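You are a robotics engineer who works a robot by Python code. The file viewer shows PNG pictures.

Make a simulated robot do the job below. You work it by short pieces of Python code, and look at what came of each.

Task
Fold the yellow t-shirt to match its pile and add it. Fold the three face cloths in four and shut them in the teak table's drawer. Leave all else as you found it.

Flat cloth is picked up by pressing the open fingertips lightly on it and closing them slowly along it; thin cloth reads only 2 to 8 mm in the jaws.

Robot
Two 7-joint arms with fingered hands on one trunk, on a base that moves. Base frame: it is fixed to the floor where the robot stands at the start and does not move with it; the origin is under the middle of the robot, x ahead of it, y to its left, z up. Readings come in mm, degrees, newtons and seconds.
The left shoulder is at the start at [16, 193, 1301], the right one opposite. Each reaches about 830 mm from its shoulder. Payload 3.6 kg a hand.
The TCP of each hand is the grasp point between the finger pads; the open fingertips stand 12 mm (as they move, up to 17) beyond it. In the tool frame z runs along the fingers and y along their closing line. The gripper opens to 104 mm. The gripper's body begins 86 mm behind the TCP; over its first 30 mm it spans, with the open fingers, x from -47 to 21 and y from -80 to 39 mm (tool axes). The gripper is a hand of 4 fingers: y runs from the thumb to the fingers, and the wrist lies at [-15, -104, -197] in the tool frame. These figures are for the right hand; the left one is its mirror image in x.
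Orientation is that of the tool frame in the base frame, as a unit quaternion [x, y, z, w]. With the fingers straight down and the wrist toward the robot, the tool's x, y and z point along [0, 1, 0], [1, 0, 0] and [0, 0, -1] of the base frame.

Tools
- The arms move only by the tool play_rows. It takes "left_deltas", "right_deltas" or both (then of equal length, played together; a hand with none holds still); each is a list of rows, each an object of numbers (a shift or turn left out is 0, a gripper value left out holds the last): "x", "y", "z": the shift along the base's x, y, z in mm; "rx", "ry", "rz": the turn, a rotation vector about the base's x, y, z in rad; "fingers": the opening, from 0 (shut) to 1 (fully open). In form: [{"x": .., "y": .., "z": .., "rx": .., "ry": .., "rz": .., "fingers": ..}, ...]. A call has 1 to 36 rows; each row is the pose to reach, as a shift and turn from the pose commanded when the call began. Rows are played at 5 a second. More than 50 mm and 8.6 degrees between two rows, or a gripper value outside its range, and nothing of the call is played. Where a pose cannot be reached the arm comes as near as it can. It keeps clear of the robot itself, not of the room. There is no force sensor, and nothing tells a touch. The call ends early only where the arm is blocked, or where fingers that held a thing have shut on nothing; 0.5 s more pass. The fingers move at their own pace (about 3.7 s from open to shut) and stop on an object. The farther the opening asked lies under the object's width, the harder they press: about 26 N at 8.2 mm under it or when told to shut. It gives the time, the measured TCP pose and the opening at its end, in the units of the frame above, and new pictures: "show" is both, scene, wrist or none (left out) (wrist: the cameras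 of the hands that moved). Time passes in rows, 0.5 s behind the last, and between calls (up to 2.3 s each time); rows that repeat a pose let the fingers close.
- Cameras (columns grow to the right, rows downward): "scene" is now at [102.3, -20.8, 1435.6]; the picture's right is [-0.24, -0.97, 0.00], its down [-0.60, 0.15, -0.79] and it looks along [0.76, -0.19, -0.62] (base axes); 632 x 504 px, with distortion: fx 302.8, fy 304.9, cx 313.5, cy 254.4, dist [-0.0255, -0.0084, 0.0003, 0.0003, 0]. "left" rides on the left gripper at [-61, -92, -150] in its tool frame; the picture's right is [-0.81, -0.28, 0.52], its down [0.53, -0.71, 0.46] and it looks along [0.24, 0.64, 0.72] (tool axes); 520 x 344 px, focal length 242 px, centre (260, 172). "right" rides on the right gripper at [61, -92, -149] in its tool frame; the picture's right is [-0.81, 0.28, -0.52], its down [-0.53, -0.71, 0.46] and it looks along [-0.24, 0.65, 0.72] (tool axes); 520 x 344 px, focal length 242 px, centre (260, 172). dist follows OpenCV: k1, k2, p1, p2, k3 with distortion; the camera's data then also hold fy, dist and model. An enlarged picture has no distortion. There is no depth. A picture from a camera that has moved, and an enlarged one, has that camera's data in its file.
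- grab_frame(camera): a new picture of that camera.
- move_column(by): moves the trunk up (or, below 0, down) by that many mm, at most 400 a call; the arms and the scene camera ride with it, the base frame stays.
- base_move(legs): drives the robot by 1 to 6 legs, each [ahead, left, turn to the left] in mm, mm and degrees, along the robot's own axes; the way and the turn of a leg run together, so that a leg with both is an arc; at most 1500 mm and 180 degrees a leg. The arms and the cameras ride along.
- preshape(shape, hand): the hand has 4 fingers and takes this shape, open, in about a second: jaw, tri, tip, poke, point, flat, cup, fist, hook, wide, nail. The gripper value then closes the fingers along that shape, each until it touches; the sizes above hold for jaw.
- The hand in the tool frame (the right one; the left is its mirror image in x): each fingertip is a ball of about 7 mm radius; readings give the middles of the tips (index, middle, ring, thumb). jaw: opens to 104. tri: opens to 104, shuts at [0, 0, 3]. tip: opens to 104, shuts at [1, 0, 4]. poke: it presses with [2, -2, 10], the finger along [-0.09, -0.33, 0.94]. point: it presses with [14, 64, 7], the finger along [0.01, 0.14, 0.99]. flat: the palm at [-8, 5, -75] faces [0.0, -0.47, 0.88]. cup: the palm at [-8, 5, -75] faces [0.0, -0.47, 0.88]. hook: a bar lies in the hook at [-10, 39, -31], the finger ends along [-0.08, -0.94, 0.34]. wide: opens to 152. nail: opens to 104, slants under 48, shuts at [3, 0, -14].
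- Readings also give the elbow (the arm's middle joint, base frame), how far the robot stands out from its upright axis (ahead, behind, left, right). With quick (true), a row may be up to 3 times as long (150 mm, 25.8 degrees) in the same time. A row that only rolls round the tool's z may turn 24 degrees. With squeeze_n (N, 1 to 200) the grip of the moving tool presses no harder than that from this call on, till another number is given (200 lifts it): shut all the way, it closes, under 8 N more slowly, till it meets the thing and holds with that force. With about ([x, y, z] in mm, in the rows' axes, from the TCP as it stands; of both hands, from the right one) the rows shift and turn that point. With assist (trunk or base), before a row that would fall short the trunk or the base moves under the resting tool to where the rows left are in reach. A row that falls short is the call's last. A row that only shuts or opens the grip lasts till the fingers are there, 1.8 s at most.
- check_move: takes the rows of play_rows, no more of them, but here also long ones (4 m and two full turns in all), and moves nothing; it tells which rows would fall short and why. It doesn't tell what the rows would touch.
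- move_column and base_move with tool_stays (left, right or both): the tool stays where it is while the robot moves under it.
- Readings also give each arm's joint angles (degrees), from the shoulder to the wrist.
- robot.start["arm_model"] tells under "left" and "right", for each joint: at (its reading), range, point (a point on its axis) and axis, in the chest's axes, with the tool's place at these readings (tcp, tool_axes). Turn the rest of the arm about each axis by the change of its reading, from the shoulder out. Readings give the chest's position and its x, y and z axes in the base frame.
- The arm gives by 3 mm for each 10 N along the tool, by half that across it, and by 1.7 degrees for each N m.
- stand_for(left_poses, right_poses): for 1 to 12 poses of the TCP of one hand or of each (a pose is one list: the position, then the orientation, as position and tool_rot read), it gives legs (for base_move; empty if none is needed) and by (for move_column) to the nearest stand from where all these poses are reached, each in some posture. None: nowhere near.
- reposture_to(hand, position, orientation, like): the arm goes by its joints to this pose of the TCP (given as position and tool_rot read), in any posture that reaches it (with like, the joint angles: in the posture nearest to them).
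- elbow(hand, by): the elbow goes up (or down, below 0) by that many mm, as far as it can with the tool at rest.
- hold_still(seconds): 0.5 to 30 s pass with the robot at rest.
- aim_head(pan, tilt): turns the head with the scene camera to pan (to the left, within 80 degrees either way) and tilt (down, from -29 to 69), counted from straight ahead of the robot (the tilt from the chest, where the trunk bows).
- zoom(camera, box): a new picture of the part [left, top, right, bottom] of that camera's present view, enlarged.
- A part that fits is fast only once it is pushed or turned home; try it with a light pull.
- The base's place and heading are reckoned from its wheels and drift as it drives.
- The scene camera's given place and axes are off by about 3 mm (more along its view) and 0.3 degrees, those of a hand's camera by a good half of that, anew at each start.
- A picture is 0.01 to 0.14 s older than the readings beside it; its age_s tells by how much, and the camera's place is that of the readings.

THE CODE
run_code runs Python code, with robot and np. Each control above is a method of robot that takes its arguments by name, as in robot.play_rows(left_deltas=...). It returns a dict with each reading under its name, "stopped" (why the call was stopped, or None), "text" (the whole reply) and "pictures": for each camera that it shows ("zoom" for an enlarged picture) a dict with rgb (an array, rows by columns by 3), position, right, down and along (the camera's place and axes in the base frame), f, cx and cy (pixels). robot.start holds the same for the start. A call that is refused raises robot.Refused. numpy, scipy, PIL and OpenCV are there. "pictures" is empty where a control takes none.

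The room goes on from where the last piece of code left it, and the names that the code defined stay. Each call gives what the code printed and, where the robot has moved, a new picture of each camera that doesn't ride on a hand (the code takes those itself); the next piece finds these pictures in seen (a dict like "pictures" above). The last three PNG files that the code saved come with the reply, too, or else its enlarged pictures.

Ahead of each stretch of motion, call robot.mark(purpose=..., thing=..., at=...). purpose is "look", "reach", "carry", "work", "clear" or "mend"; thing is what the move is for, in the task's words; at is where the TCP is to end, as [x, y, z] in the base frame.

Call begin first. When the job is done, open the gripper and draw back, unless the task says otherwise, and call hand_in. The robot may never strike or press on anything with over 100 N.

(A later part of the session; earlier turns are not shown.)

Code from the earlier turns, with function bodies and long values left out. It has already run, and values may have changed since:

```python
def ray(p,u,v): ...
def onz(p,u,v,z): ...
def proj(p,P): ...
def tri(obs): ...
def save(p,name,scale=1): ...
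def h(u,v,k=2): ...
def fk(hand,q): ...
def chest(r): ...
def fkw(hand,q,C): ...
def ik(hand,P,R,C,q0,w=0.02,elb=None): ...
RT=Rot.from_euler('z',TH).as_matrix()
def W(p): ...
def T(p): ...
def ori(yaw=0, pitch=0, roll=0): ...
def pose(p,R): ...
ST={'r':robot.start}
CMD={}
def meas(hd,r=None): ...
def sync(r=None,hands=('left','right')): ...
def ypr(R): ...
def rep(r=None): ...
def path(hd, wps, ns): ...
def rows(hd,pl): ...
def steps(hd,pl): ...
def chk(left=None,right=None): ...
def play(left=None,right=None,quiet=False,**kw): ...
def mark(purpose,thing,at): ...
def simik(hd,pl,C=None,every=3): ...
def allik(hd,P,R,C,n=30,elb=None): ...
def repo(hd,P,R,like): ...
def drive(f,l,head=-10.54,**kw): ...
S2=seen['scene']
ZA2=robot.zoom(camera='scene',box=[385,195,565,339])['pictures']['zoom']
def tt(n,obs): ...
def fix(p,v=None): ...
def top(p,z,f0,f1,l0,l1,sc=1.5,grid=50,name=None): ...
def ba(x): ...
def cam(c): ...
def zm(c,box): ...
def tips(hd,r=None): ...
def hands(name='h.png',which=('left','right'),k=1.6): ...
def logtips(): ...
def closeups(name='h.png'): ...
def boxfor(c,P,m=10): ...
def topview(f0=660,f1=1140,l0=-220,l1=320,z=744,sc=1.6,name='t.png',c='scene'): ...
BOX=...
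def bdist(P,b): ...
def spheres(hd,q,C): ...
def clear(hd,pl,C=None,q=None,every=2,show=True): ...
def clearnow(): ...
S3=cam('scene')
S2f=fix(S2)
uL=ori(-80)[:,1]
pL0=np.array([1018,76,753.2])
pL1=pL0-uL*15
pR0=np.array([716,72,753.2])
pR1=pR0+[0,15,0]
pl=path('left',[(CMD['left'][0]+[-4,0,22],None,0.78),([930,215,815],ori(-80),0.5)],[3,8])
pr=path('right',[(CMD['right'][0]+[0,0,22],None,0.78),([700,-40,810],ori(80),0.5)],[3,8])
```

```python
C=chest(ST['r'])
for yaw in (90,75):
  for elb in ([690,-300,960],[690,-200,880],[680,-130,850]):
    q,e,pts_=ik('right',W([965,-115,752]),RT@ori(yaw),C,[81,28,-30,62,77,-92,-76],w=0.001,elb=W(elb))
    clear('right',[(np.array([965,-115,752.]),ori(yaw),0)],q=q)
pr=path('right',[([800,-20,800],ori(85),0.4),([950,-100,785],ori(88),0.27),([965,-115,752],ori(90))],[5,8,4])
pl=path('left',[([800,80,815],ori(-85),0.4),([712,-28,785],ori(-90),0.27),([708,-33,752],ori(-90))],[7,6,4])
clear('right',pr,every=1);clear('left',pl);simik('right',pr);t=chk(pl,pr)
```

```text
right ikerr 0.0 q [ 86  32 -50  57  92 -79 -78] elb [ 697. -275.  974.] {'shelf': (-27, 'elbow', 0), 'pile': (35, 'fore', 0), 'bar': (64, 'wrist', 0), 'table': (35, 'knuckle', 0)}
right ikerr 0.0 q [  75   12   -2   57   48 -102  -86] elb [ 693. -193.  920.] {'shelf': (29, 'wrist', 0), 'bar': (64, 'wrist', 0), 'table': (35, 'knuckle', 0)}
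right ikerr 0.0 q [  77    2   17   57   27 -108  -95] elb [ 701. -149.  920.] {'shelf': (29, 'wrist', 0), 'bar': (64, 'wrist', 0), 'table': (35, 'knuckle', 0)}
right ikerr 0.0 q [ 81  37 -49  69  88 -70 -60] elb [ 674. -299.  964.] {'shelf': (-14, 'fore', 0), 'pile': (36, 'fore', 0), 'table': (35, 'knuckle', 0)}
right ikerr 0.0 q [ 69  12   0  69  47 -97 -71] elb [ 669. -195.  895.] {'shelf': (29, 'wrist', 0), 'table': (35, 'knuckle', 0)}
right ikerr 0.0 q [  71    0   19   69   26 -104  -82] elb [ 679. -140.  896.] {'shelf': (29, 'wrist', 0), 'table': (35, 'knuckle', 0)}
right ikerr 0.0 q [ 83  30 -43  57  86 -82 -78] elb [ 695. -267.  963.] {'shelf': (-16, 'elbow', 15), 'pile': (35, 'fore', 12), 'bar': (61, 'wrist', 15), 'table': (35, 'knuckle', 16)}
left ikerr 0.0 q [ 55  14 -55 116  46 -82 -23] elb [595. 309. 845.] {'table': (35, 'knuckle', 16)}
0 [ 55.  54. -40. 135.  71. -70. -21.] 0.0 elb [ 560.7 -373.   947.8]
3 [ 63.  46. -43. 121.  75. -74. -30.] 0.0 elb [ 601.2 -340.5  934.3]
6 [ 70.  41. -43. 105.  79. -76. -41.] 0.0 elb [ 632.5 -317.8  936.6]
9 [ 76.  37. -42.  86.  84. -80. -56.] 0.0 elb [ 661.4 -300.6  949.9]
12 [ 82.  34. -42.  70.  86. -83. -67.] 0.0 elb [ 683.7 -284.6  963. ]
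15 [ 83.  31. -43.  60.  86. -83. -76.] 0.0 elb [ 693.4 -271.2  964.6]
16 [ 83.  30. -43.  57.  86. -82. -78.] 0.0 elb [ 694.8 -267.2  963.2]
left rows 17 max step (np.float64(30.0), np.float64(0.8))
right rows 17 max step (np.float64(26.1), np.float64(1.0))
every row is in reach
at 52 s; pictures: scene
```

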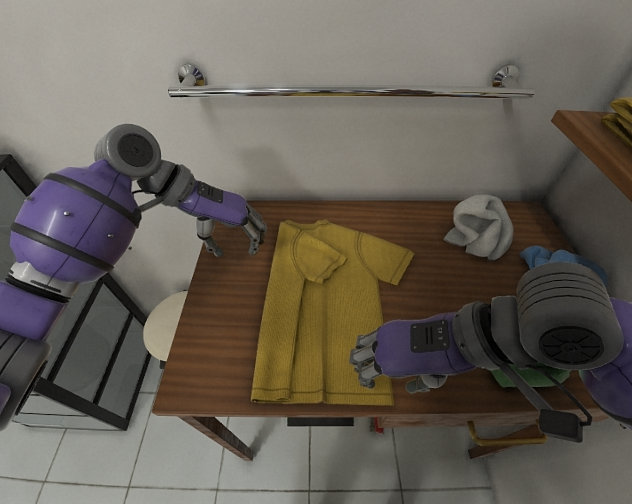

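```python
mark('reach','yellow t-shirt',[965,-115,785])
pr=path('right',[([790,10,800],ori(85),0.4)],[6]);pl=path('left',[([870,190,815],ori(-82),0.4)],[6])
play(pl,pr,quiet=True)
r=robot.elbow(hand='right',by=-55);ST['r']=r;rep()
pr=path('right',[([945,-85,790],ori(86),0.27),([965,-113,775],ori(88))],[9,4])
pl=path('left',[([718,-10,795],ori(-90),0.27),([708,-33,775],ori(-90))],[10,3])
clear('right',pr,every=1);clear('left',pl);t=chk(pl,pr)
```

```text
t 55.0 stopped None base [380.6  60.6] -9.8 chest [ 440.4   61.4 1130.1] out [550.0, 270.0, 430.0, 400.0]
  left [869.3 189.9 814.8] err [-0.7 -0.1 -0.2] ypr [-81.6   0.1   0. ] w 41.4 elb [626.  418.6 915. ] q [ 66  34 -28 100  75 -88 -45]
  right [789.9  10.5 799.6] err [-0.1  0.5 -0.4] ypr [84.8  0.3 -0.3] w 42.6 elb [ 595.  -261.6  869. ] q [ 54  28 -28 118  64 -91 -34]
right ikerr 0.0 q [ 79  25 -26  62  72 -91 -74] elb [ 690. -249.  943.] {'shelf': (11, 'elbow', 12), 'pile': (60, 'fore', 12), 'bar': (58, 'wrist', 12), 'table': (58, 'knuckle', 12)}
left ikerr 0.0 q [ 57  13 -53 119  47 -86 -20] elb [603. 304. 848.] {'table': (54, 'elbow', 12)}
left rows 13 max step (np.float64(37.0), np.float64(0.8))
right rows 13 max step (np.float64(28.0), np.float64(0.5))
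every row is in reach
at 55 s; pictures: scene
```

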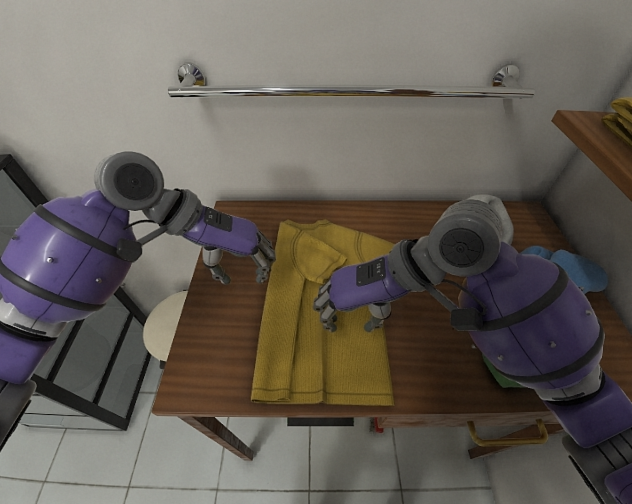

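```python
r=robot.elbow(hand='right',by=-18);ST['r']=r
pr=path('right',[([945,-85,790],ori(86),0.27),([965,-113,775],ori(88)),(None,)],[8,4,2])
pl=path('left',[([760,140,810],ori(-86),0.3),([712,-10,790],ori(-90),0.27),([708,-33,775],ori(-90))],[5,6,3])
b,_=clear('right',pr,every=1);clear('left',pl);t=chk(pl,pr)
if 'every row' in t and b['shelf'][0]>15:
    play(pl,pr);clearnow();hs=hands()
```

```text
right ikerr 0.0 q [ 77  23 -21  62  68 -94 -75] elb [ 690. -239.  937.] {'shelf': (17, 'wrist', 13), 'pile': (65, 'wrist', 13), 'bar': (58, 'wrist', 13), 'table': (58, 'knuckle', 13)}
left ikerr 0.0 q [ 56  13 -53 119  46 -86 -21] elb [601. 302. 846.] {'table': (54, 'elbow', 12)}
left rows 14 max step (np.float64(32.3), np.float64(0.8))
right rows 14 max step (np.float64(31.7), np.float64(0.5))
every row is in reach
t 58.9 stopped None base [380.6  60.6] -9.8 chest [ 440.4   61.3 1129.8] out [640.0, 270.0, 310.0, 390.0]
  left [707.6 -33.4 775.1] err [-0.4 -0.4  0.1] ypr [-89.9   0.2  -0.2] w 28.1 elb [604.5 304.7 849. ] q [ 57  13 -54 119  47 -85 -20]
  right [ 964.8 -112.9  775.3] err [-0.2  0.1  0.3] ypr [87.7 -0.1 -0.2] w 28.5 elb [ 688.7 -241.1  936. ] q [ 77  23 -21  63  68 -94 -75]
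left {'table': (54, 'elbow')}
right {'shelf': (17, 'fore'), 'pile': (65, 'fore'), 'bar': (59, 'wrist'), 'table': (58, 'knuckle')}
at 59 s; pictures: scene, h.png
```

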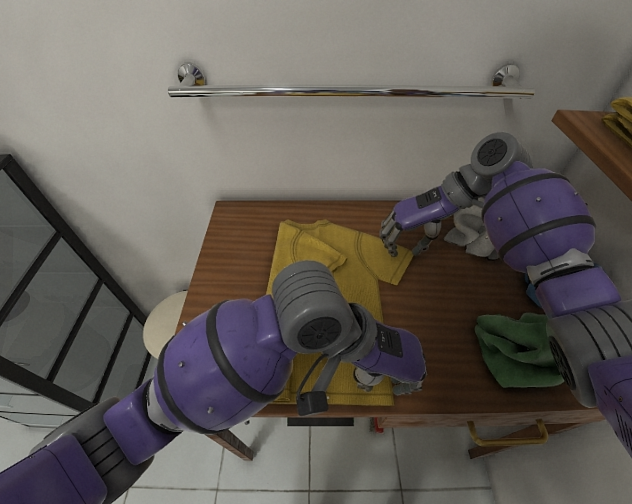

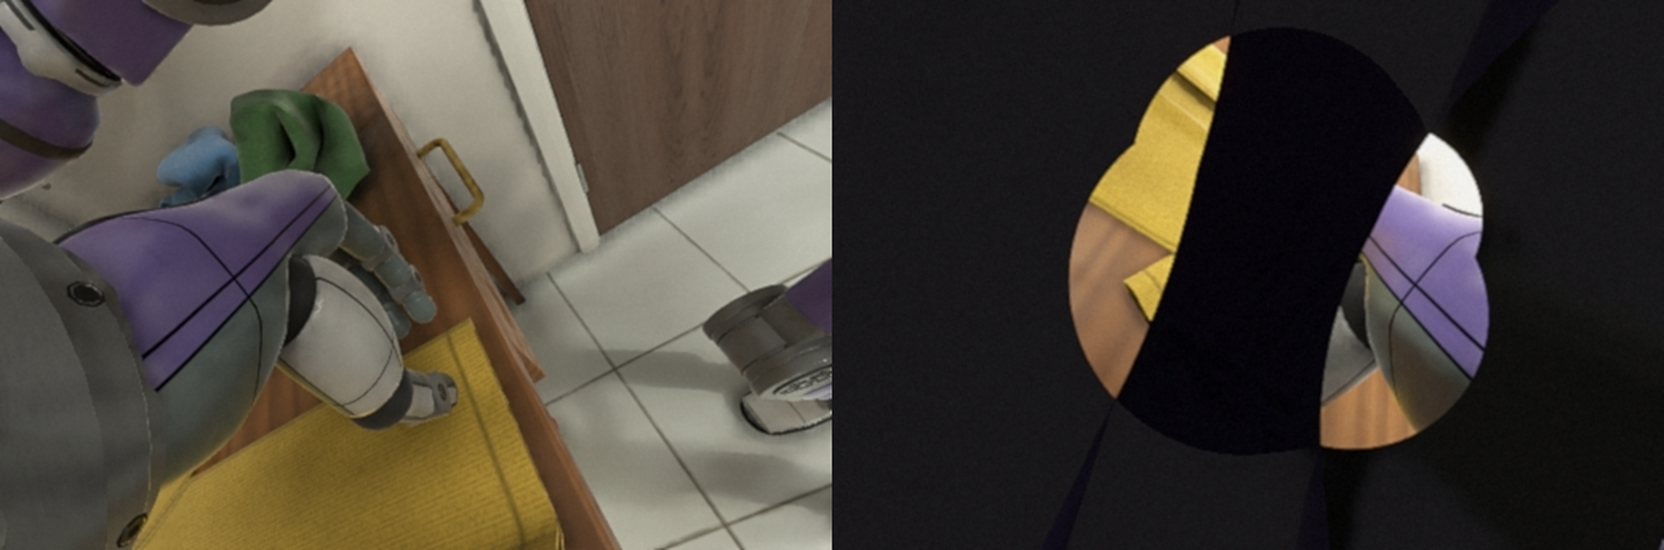

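```python
pl=path('left',[([708,-39,757],),([708,-39,750],),([708,-31,750.5],None,0.0),(None,None,0.0)],[3,2,7,2]);pr=path('right',[([965,-118,757],),([965,-118,750.5],),([965,-120,751],None,0.0),(None,None,0.0)],[3,2,7,2])
mark('reach','yellow t-shirt',[965,-120,751]);play(pl,pr);logtips();_=closeups();q=topview()
```

```text
t 62.9 stopped None base [380.6  60.6] -9.8 chest [ 440.    61.3 1129.9] out [640.0, 270.0, 320.0, 390.0]
  left [707.8 -31.3 752.7] err [-0.2 -0.3  2.2] ypr [-89.8   0.4  -0.1] w 2.7 elb [594.9 312.1 845. ] q [ 55  15 -54 117  46 -82 -22]
  right [ 964.6 -120.2  752.9] err [-0.4 -0.2  1.9] ypr [88.1  0.3 -0.2] w 1.5 elb [ 687.4 -239.3  933. ] q [ 77  23 -21  59  68 -92 -79]
('left', 'jaw', 2.7, [[-9.6, 9.2, 3.7], [12.0, 3.6, 2.8], [27.2, 3.8, 1.7], [-1.9, -1.8, -0.3]])
('right', 'jaw', 1.5, [[5.9, 7.3, 3.3], [-12.0, 7.9, 4.0], [-27.1, 2.8, -0.5], [-0.9, 1.9, -0.7]])
at 63 s; pictures: scene, h.png, t.png
```

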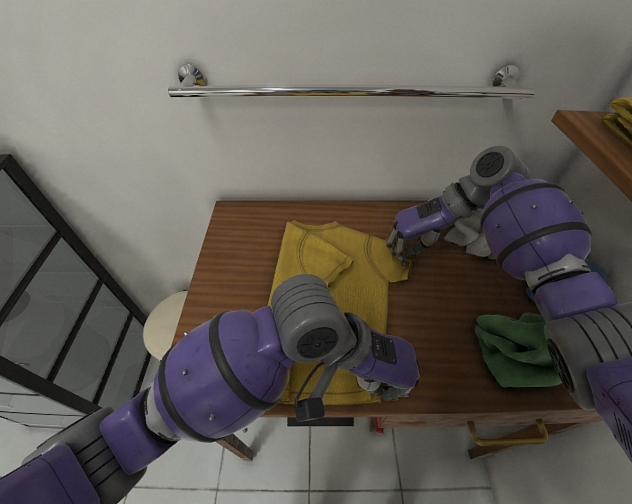

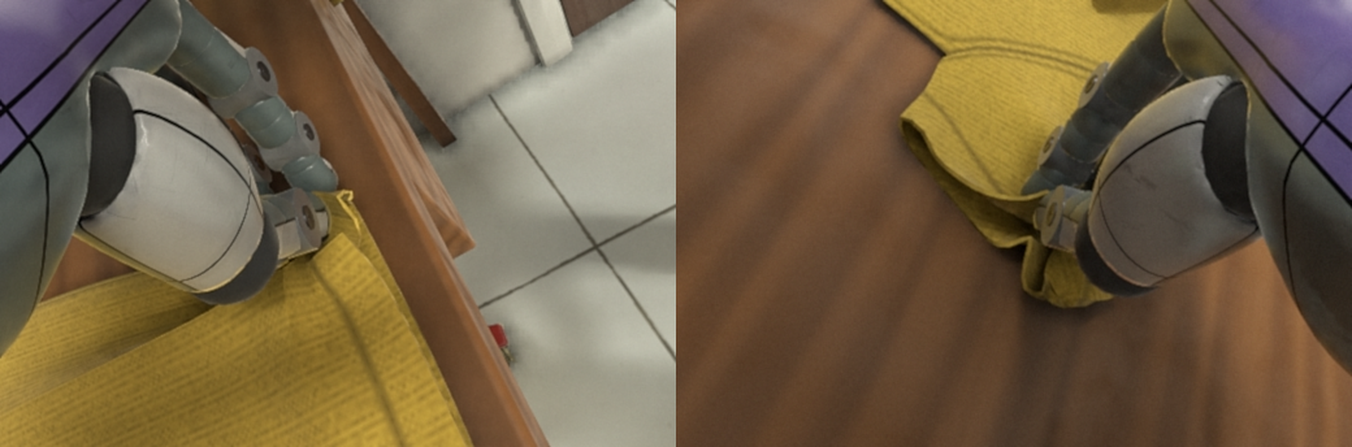

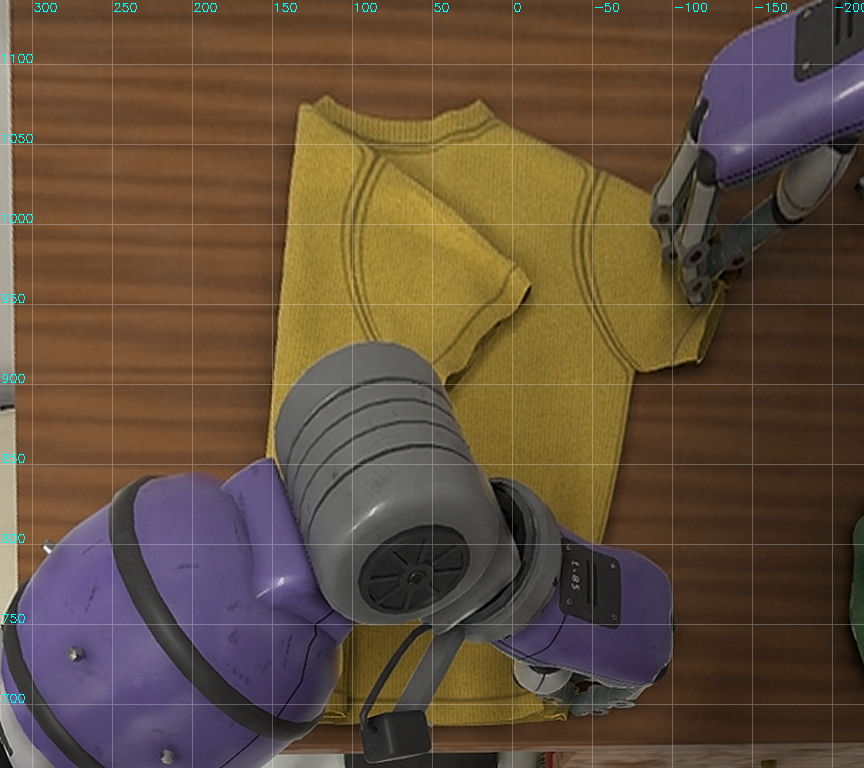

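```python
pl=path('left',[([708,-27,768],ori(-90,5)),([709,-6,783],ori(-92,14))],[4,5]);pr=path('right',[([966,-103,780],ori(88,-4)),([971,-38,820],ori(88,-12))],[4,5])
b,_=clear('right',pr,every=1);t=chk(pl,pr)
if 'every row' in t and b['shelf'][0]>12:
    mark('work','yellow t-shirt',[971,-38,820]);play(pl,pr);hs=hands();_=closeups('c.png');q=topview()
```

```text
right ikerr 0.0 q [ 85  15 -31  67  58 -98 -59] elb [ 721. -193.  958.] {'shelf': (21, 'elbow', 4), 'bar': (44, 'wrist', 8), 'table': (40, 'knuckle', 0)}
left rows 9 max step (np.float64(6.3), np.float64(1.8))
right rows 9 max step (np.float64(19.1), np.float64(1.6))
every row is in reach
t 66.6 stopped None base [380.6  60.6] -9.8 chest [ 440.3   61.1 1130.6] out [650.0, 270.0, 370.0, 330.0]
  left [708.3  -6.2 783.4] err [-0.7 -0.2  0.4] ypr [-91.8  14.2  -0.2] w 0.0 elb [565.  358.4 846. ] q [ 50  23 -44 122  61 -73 -33]
  right [971.3 -38.1 820. ] err [ 0.3 -0.1  0. ] ypr [ 88.  -11.6  -0.4] w 0.0 elb [ 719.5 -193.7  957. ] q [ 85  15 -30  68  58 -98 -60]
at 67 s; pictures: scene, h.png, c.png, t.png
```

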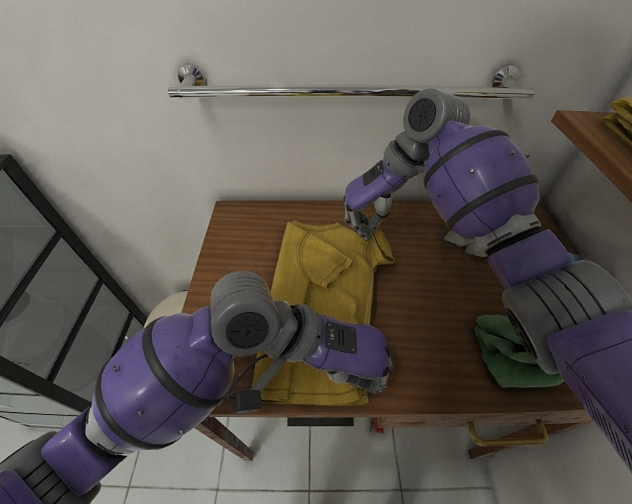

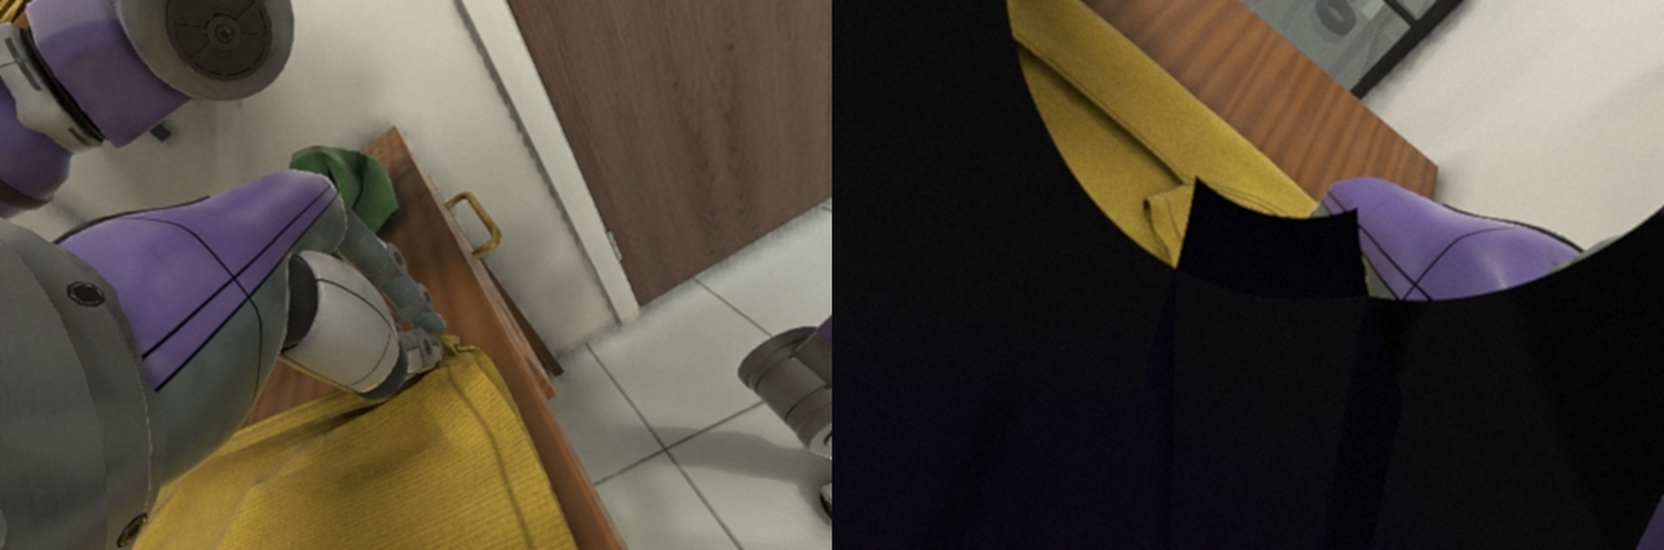

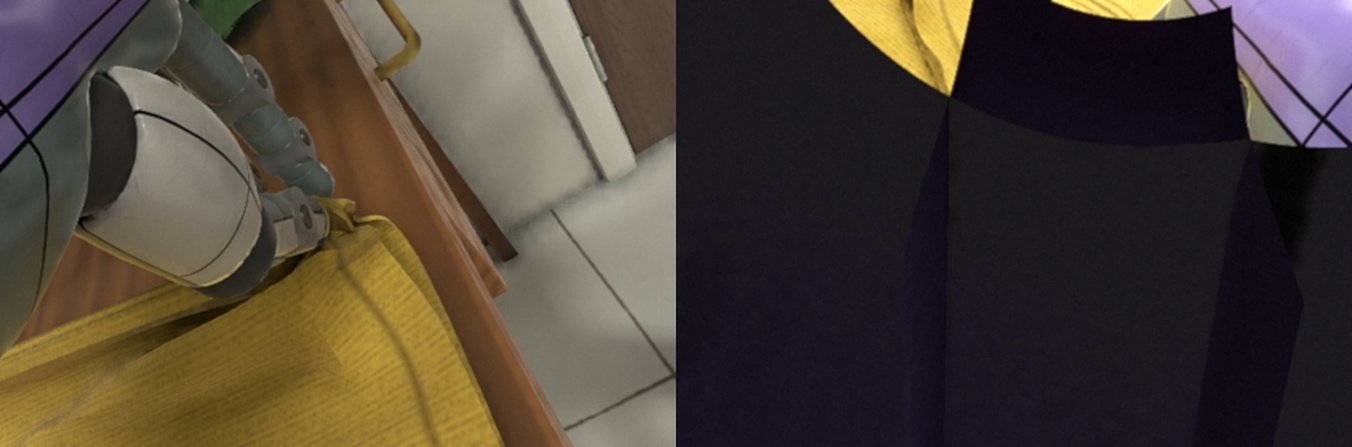

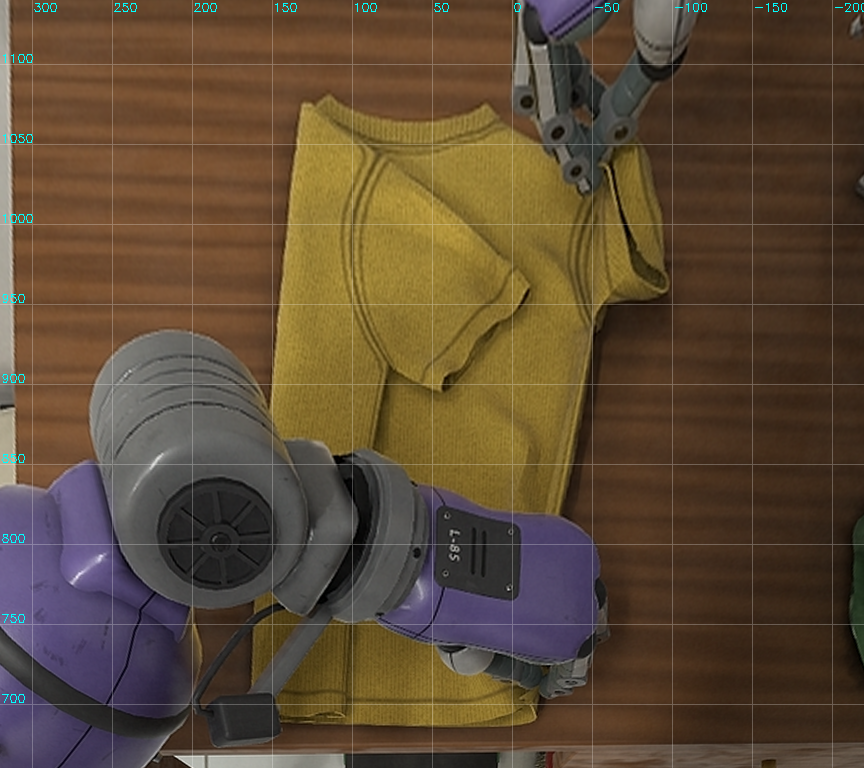

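```python
pl=path('left',[([710,20,780],ori(-93,22)),([711,36,765],ori(-94,27))],[4,5]);pr=path('right',[([975,15,812],ori(88,-16)),([978,58,772],ori(88,-18))],[4,5])
b,_=clear('right',pr,every=1);t=chk(pl,pr)
if 'every row' in t:
    mark('work','yellow t-shirt',[978,58,772]);play(pl,pr);hs=hands();_=closeups('c.png');q=topview()
```

```text
right ikerr 0.0 q [ 89   0 -39  51  49 -89 -57] elb [ 734. -112.  970.] {'shelf': (44, 'elbow', 0), 'bar': (37, 'wrist', 6), 'table': (41, 'knuckle', 8)}
left rows 9 max step (np.float64(7.7), np.float64(2.0))
right rows 9 max step (np.float64(15.0), np.float64(1.0))
every row is in reach
t 69.0 stopped None base [380.6  60.6] -9.8 chest [ 440.4   61.3 1129.8] out [660.0, 270.0, 410.0, 260.0]
  left [710.3  36.1 765.2] err [-0.7  0.1  0.2] ypr [-93.6  27.1  -0.1] w 0.0 elb [518.1 402.6 851. ] q [ 40  31 -35 117  83 -63 -57]
  right [977.8  58.4 771.8] err [-0.2  0.4 -0.2] ypr [ 88.  -17.6   0. ] w 0.0 elb [ 738.8 -121.9  976. ] q [ 90   3 -45  51  55 -86 -55]
at 70 s; pictures: scene, h.png, c.png, t.png
```

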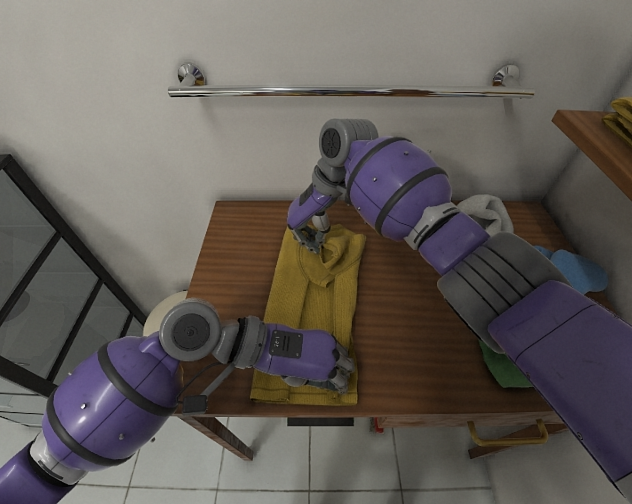

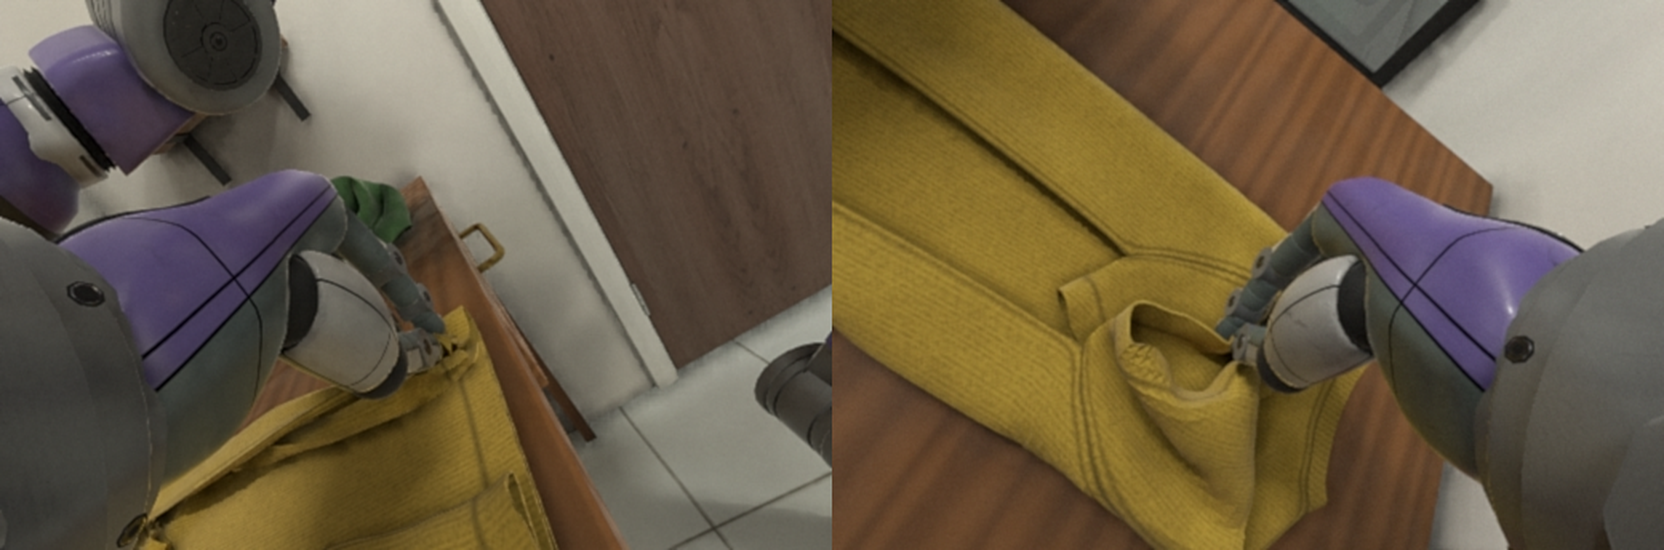

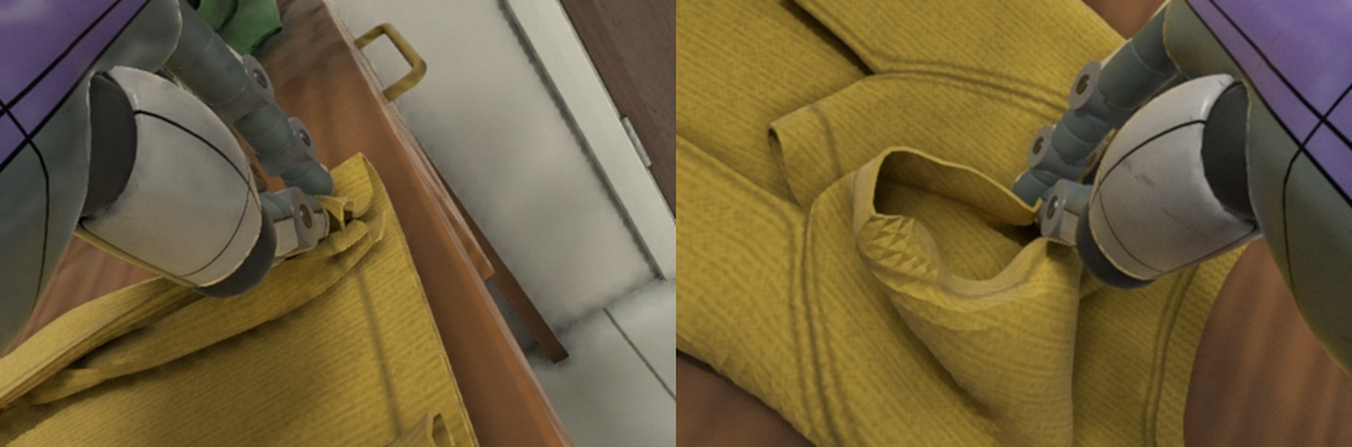

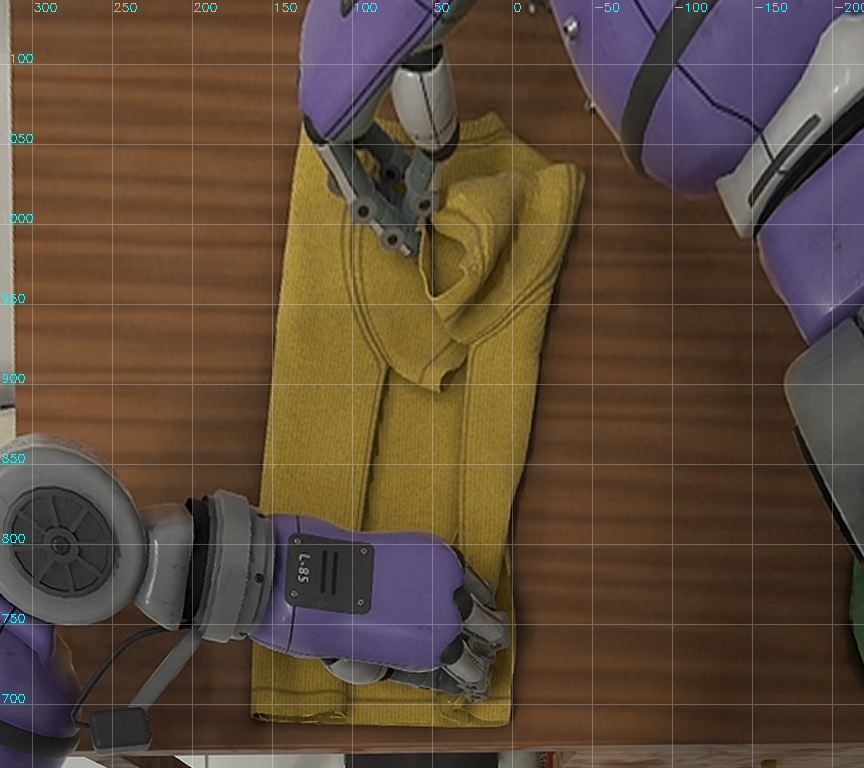

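```python
pl=path('left',[([710,52,763],ori(-94,27))],[6]);pr=path('right',[([976,90,770],ori(88,-16))],[6])
b,_=clear('right',pr,every=1);t=chk(pl,pr)
if 'every row' in t:
    mark('work','yellow t-shirt',[976,90,770]);play(pl,pr);_=closeups('c.png');q=topview();save(zm('scene',[240,200,430,415]),'s.png',2)
```

```text
right ikerr 0.0 q [ 91  -1 -45  48  55 -84 -54] elb [ 739. -101.  980.] {'bar': (38, 'wrist', 0), 'table': (41, 'knuckle', 0)}
left rows 6 max step (np.float64(2.7), np.float64(0.0))
right rows 6 max step (np.float64(5.4), np.float64(0.3))
every row is in reach
t 71.2 stopped None base [380.6  60.6] -9.8 chest [ 440.5   61.1 1129.8] out [660.0, 270.0, 420.0, 260.0]
  left [709.3  51.7 763.2] err [-0.7 -0.3  0.2] ypr [-93.7  27.1  -0.2] w 0.0 elb [512.2 412.6 855. ] q [ 39  33 -34 117  85 -63 -60]
  right [976.1  90.  769.9] err [ 0.1 -0.  -0.1] ypr [ 87.8 -16.1  -0.5] w 0.0 elb [ 738.1 -101.7  978. ] q [ 91  -1 -45  48  54 -84 -54]
at 71 s; pictures: scene, c.png, t.png, s.png
```

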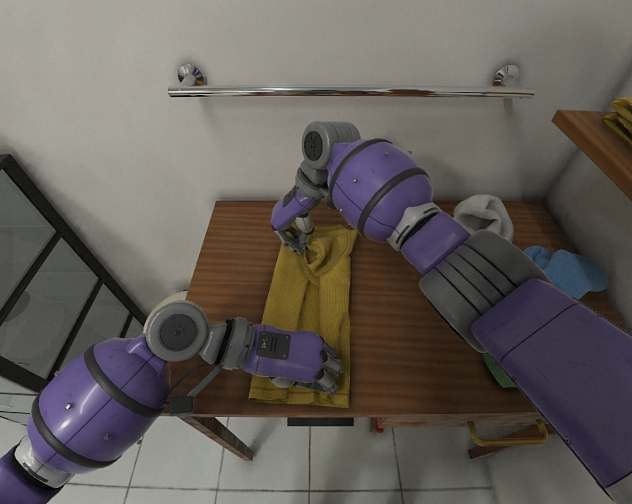

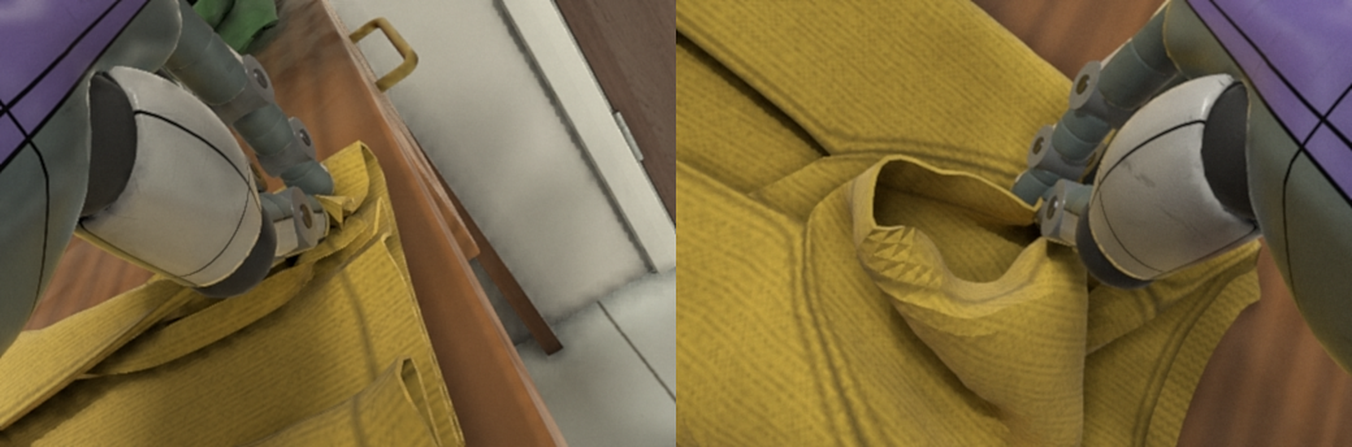

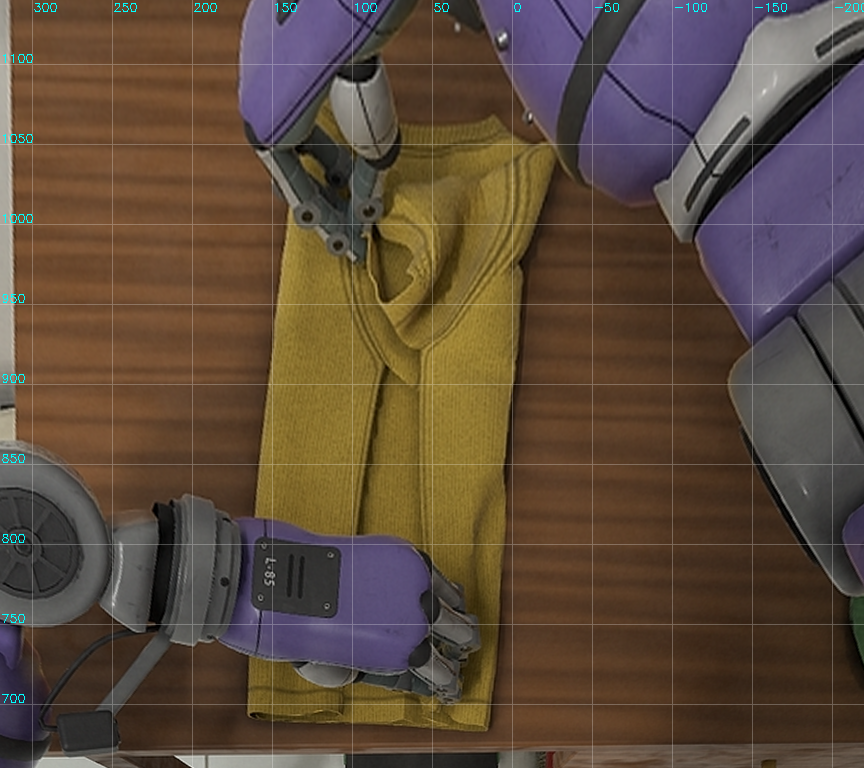

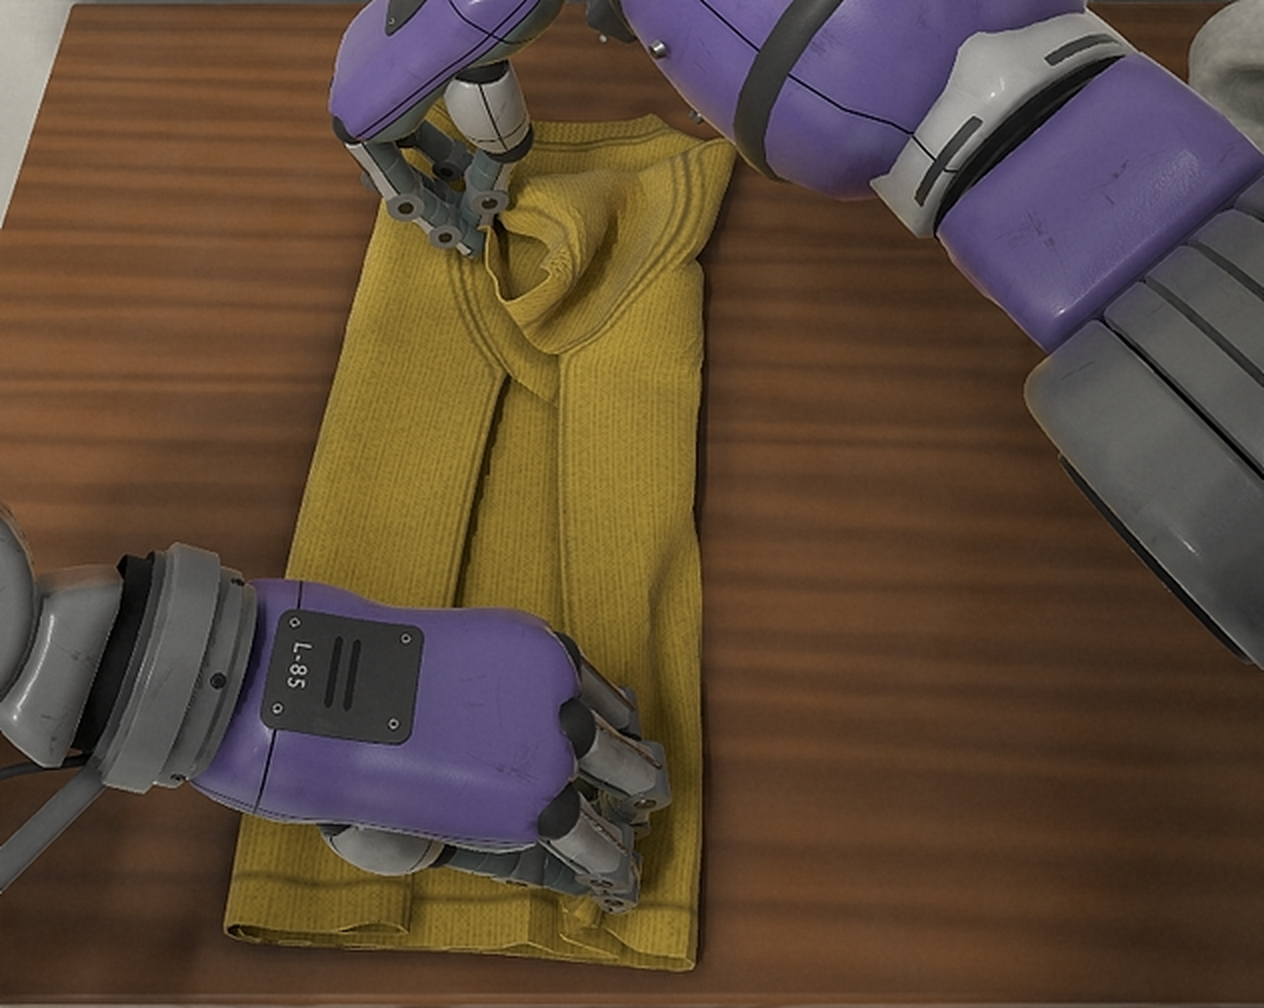

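```python
pl=path('left',[([710,38,765],ori(-94,24)),([710,46,769],ori(-92,10),0.22),([706,75,815],ori(-80,5),0.27),([740,190,840],ori(-50,0),0.3)],[4,5,4,6]);pr=path('right',[([970,80,768],ori(88,-14)),([970,86,771],ori(88,-6),0.22),([955,70,820],ori(75,0),0.27),([900,-60,840],ori(40,0),0.3)],[4,5,4,6])
b,_=clear('right',pr,every=1);clear('left',pl);t=chk(pl,pr)
if 'every row' in t and b['shelf'][0]>5:
    mark('clear','yellow t-shirt',[900,-60,840]);play(pl,pr);hs=hands();q=topview();save(zm('scene',[240,200,430,415]),'s.png',2)
```

```text
right ikerr 0.0 q [ 60  28 -21 113  46 -89  -3] elb [ 619. -268.  887.] {'shelf': (34, 'fore', 18), 'bar': (43, 'wrist', 0), 'table': (41, 'knuckle', 3)}
left ikerr 6.9 q [ 43  49 -21 142  56 -81   5] elb [522. 483. 916.] {'table': (56, 'knuckle', 0)}
left rows 19 max step (np.float64(27.0), np.float64(5.1))
right rows 19 max step (np.float64(33.4), np.float64(5.8))
every row is in reach
t 75.6 stopped None base [380.5  60.6] -9.8 chest [ 440.3   61.2 1130.1] out [580.0, 270.0, 490.0, 410.0]
  left [739.1 189.8 839.9] err [-0.9 -0.2 -0.1] ypr [-49.9   0.1  -0.1] w 29.3 elb [514. 474. 905.] q [ 40  46 -18 144  55 -83   4]
  right [899.5 -60.5 839.8] err [-0.5 -0.5 -0.2] ypr [39.9  0.4 -0.3] w 31.9 elb [ 617.5 -273.7  890. ] q [ 60  30 -22 114  46 -87  -2]
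at 76 s; pictures: scene, h.png, t.png, s.png
```

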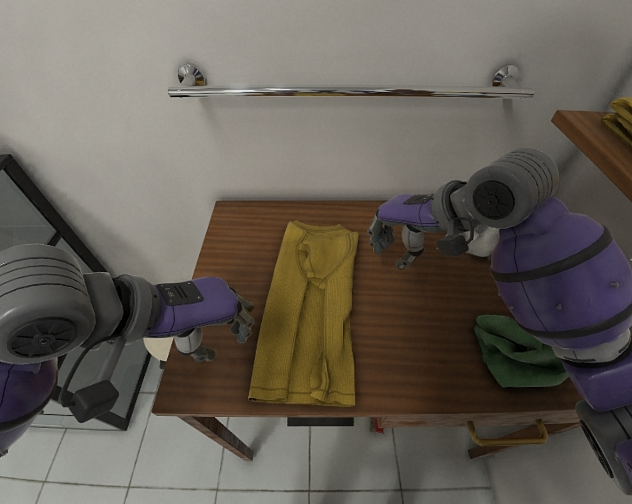

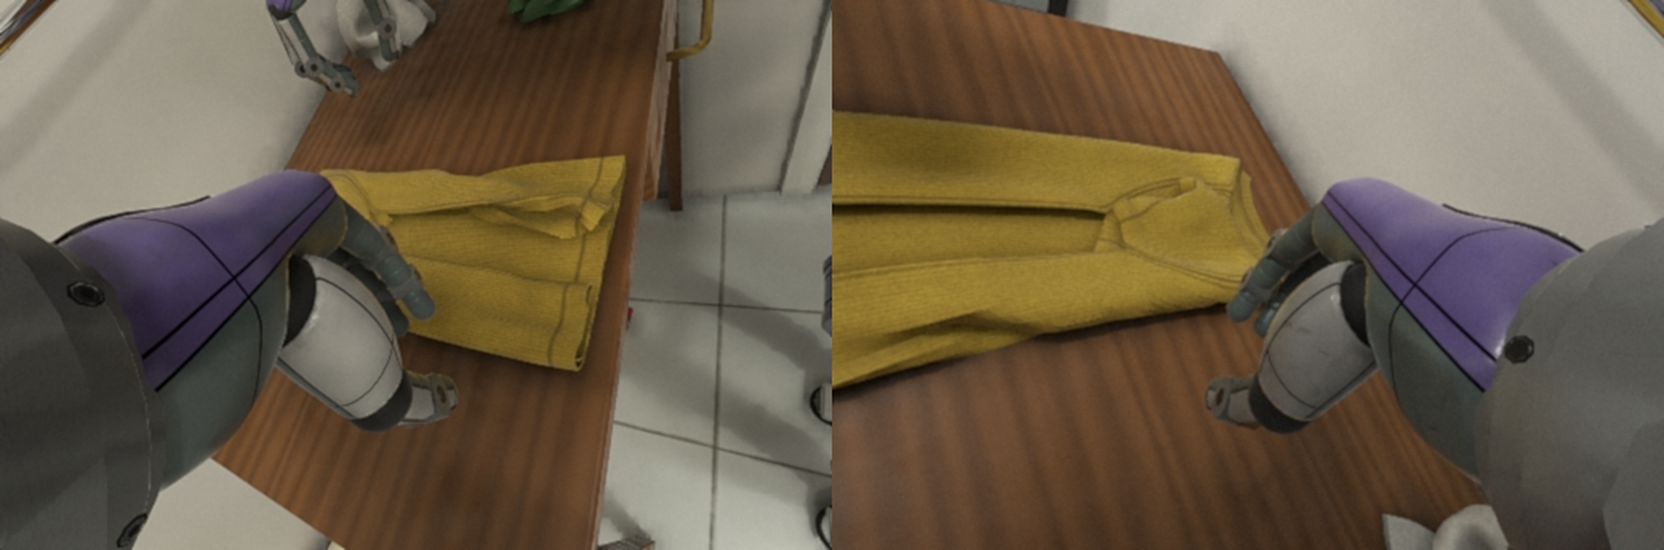

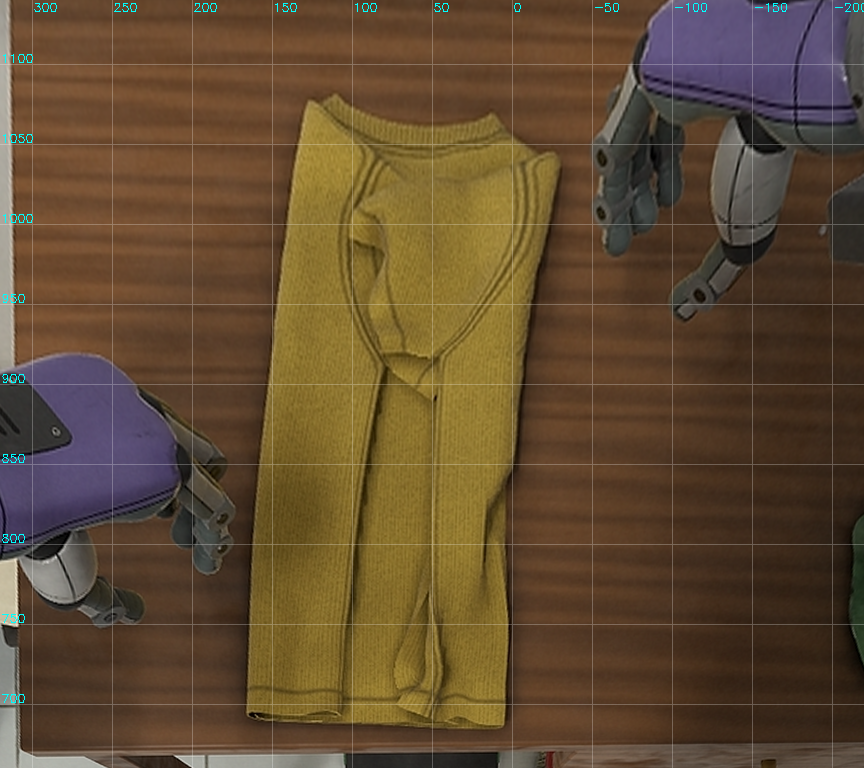

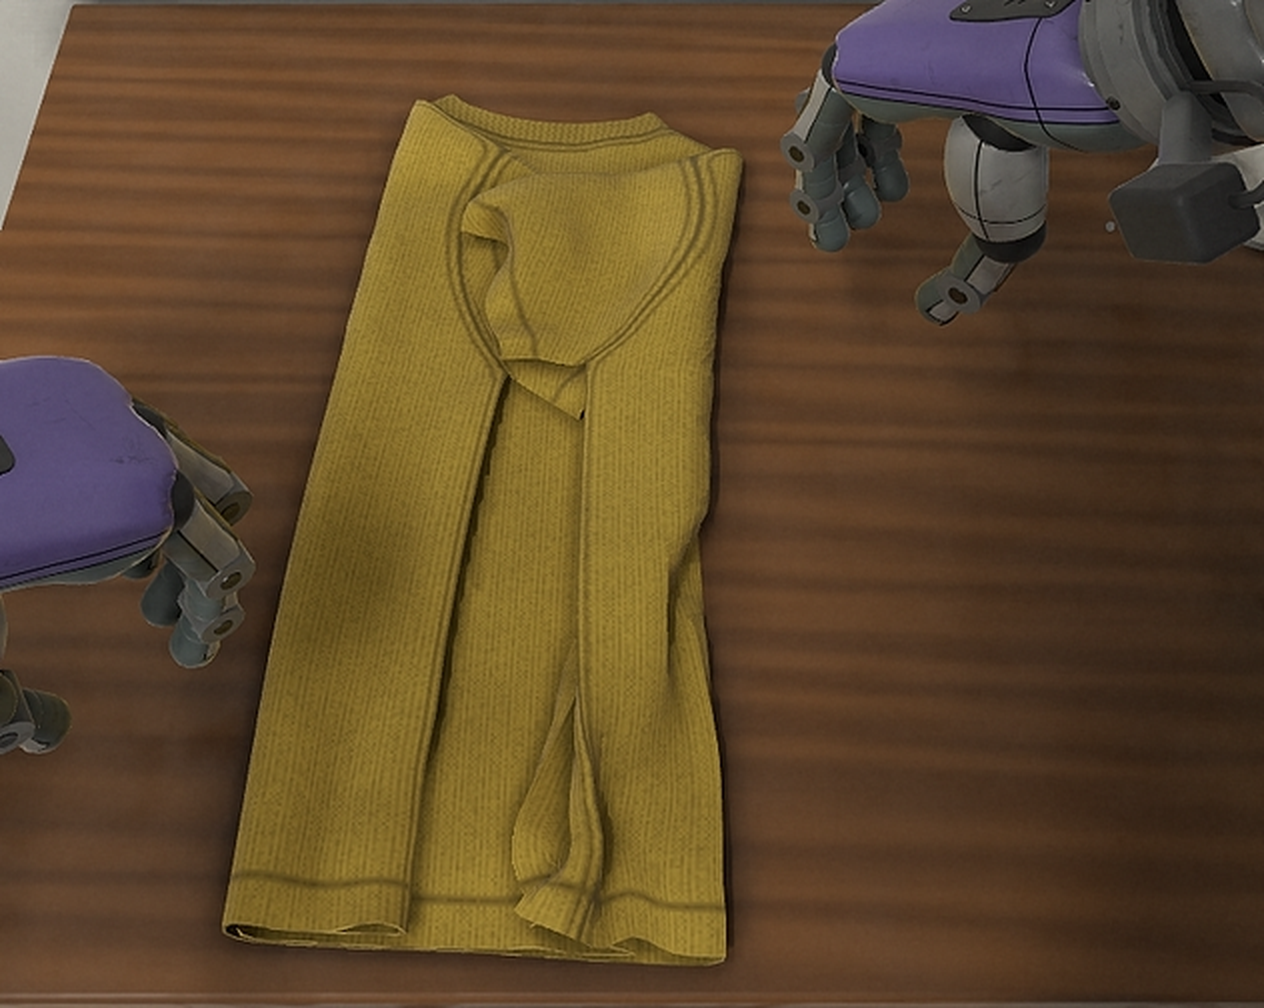

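```python
GL=np.array([1060,113,751.5]);GR=np.array([1033,-8,751.5])
pl=path('left',[([930,165,830],ori(-32),0.31),(GL+[-3,0,26],ori(-20),0.31)],[7,8]);pr=path('right',[([980,-30,825],ori(22),0.31),(GR+[-3,0,26],ori(10),0.31)],[7,8])
ax=np.array([0.995,-0.098,0]);EL=np.array([716,146,775.]);ER=np.array([721,22,775.])
def arc(G,E,yaw0,yaw1):
    out=[]
    for k,(u,hh,pt) in enumerate([(0.06,35,2),(0.25,105,10),(0.5,135,22),(0.78,95,36),(1,None,45)]):
        P=G+(E-G)*u;P[2]=E[2] if hh is None else G[2]+hh;out.append((P,ori(yaw0+(yaw1-yaw0)*u,pt)))
    return out
sv={k:list(v) for k,v in CMD.items()}
al=path('left',[(GL,ori(-20))]+arc(GL,EL,-20,-22),[8,3,4,4,4,5]);ar=path('right',[(GR,ori(10))]+arc(GR,ER,10,11),[8,3,4,4,4,5])
clear('left',al);clear('right',ar);t=chk(al,ar)
b,_=clear('right',pr);clear('left',pl);t=chk(pl,pr)
```

```text
left ikerr 14.9 q [-14  21 -15 134 -34  -4  38] elb [264. 357. 893.] {'wallB': (32, 'knuckle', 8), 'table': (35, 'knuckle', 6)}
right ikerr 10.3 q [ -3  24 -39 131 -81 -35  77] elb [ 314. -240.  865.] {'shelf': (51, 'fore', 0), 'wallB': (57, 'knuckle', 6), 'table': (35, 'knuckle', 6)}
left rows 28 max step (np.float64(76.5), np.float64(3.8))
right rows 28 max step (np.float64(41.2), np.float64(3.8))
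left hand would fall short: row 22, 23, 24, 25 (row 22: joint 4 at its end (1 is at the shoulder); short by 9.0 mm and 1.0 degrees; another posture of the arm reaches the last pose; with assist the robot looks for a place from which the rows are in reach)
right hand would fall short: row 22 (row 22: joint 4 at its end (1 is at the shoulder); short by 8.0 mm and 1.0 degrees; another posture of the arm reaches the last pose; with assist the robot looks for a place from which the rows are in reach)
right ikerr 0.0 q [ 72  10 -30  79  16 -75  19] elb [ 681. -168.  900.] {'shelf': (36, 'fore', 0), 'wallB': (58, 'knuckle', 14), 'table': (61, 'knuckle', 14)}
left ikerr 0.0 q [ 80   8 -36  65  27 -67   8] elb [704. 283. 932.] {'wallB': (31, 'knuckle', 14), 'bar': (69, 'wrist', 14), 'table': (61, 'knuckle', 14)}
left rows 15 max step (np.float64(32.0), np.float64(2.6))
right rows 15 max step (np.float64(14.5), np.float64(2.6))
every row is in reach
at 76 s; pictures: scene
```

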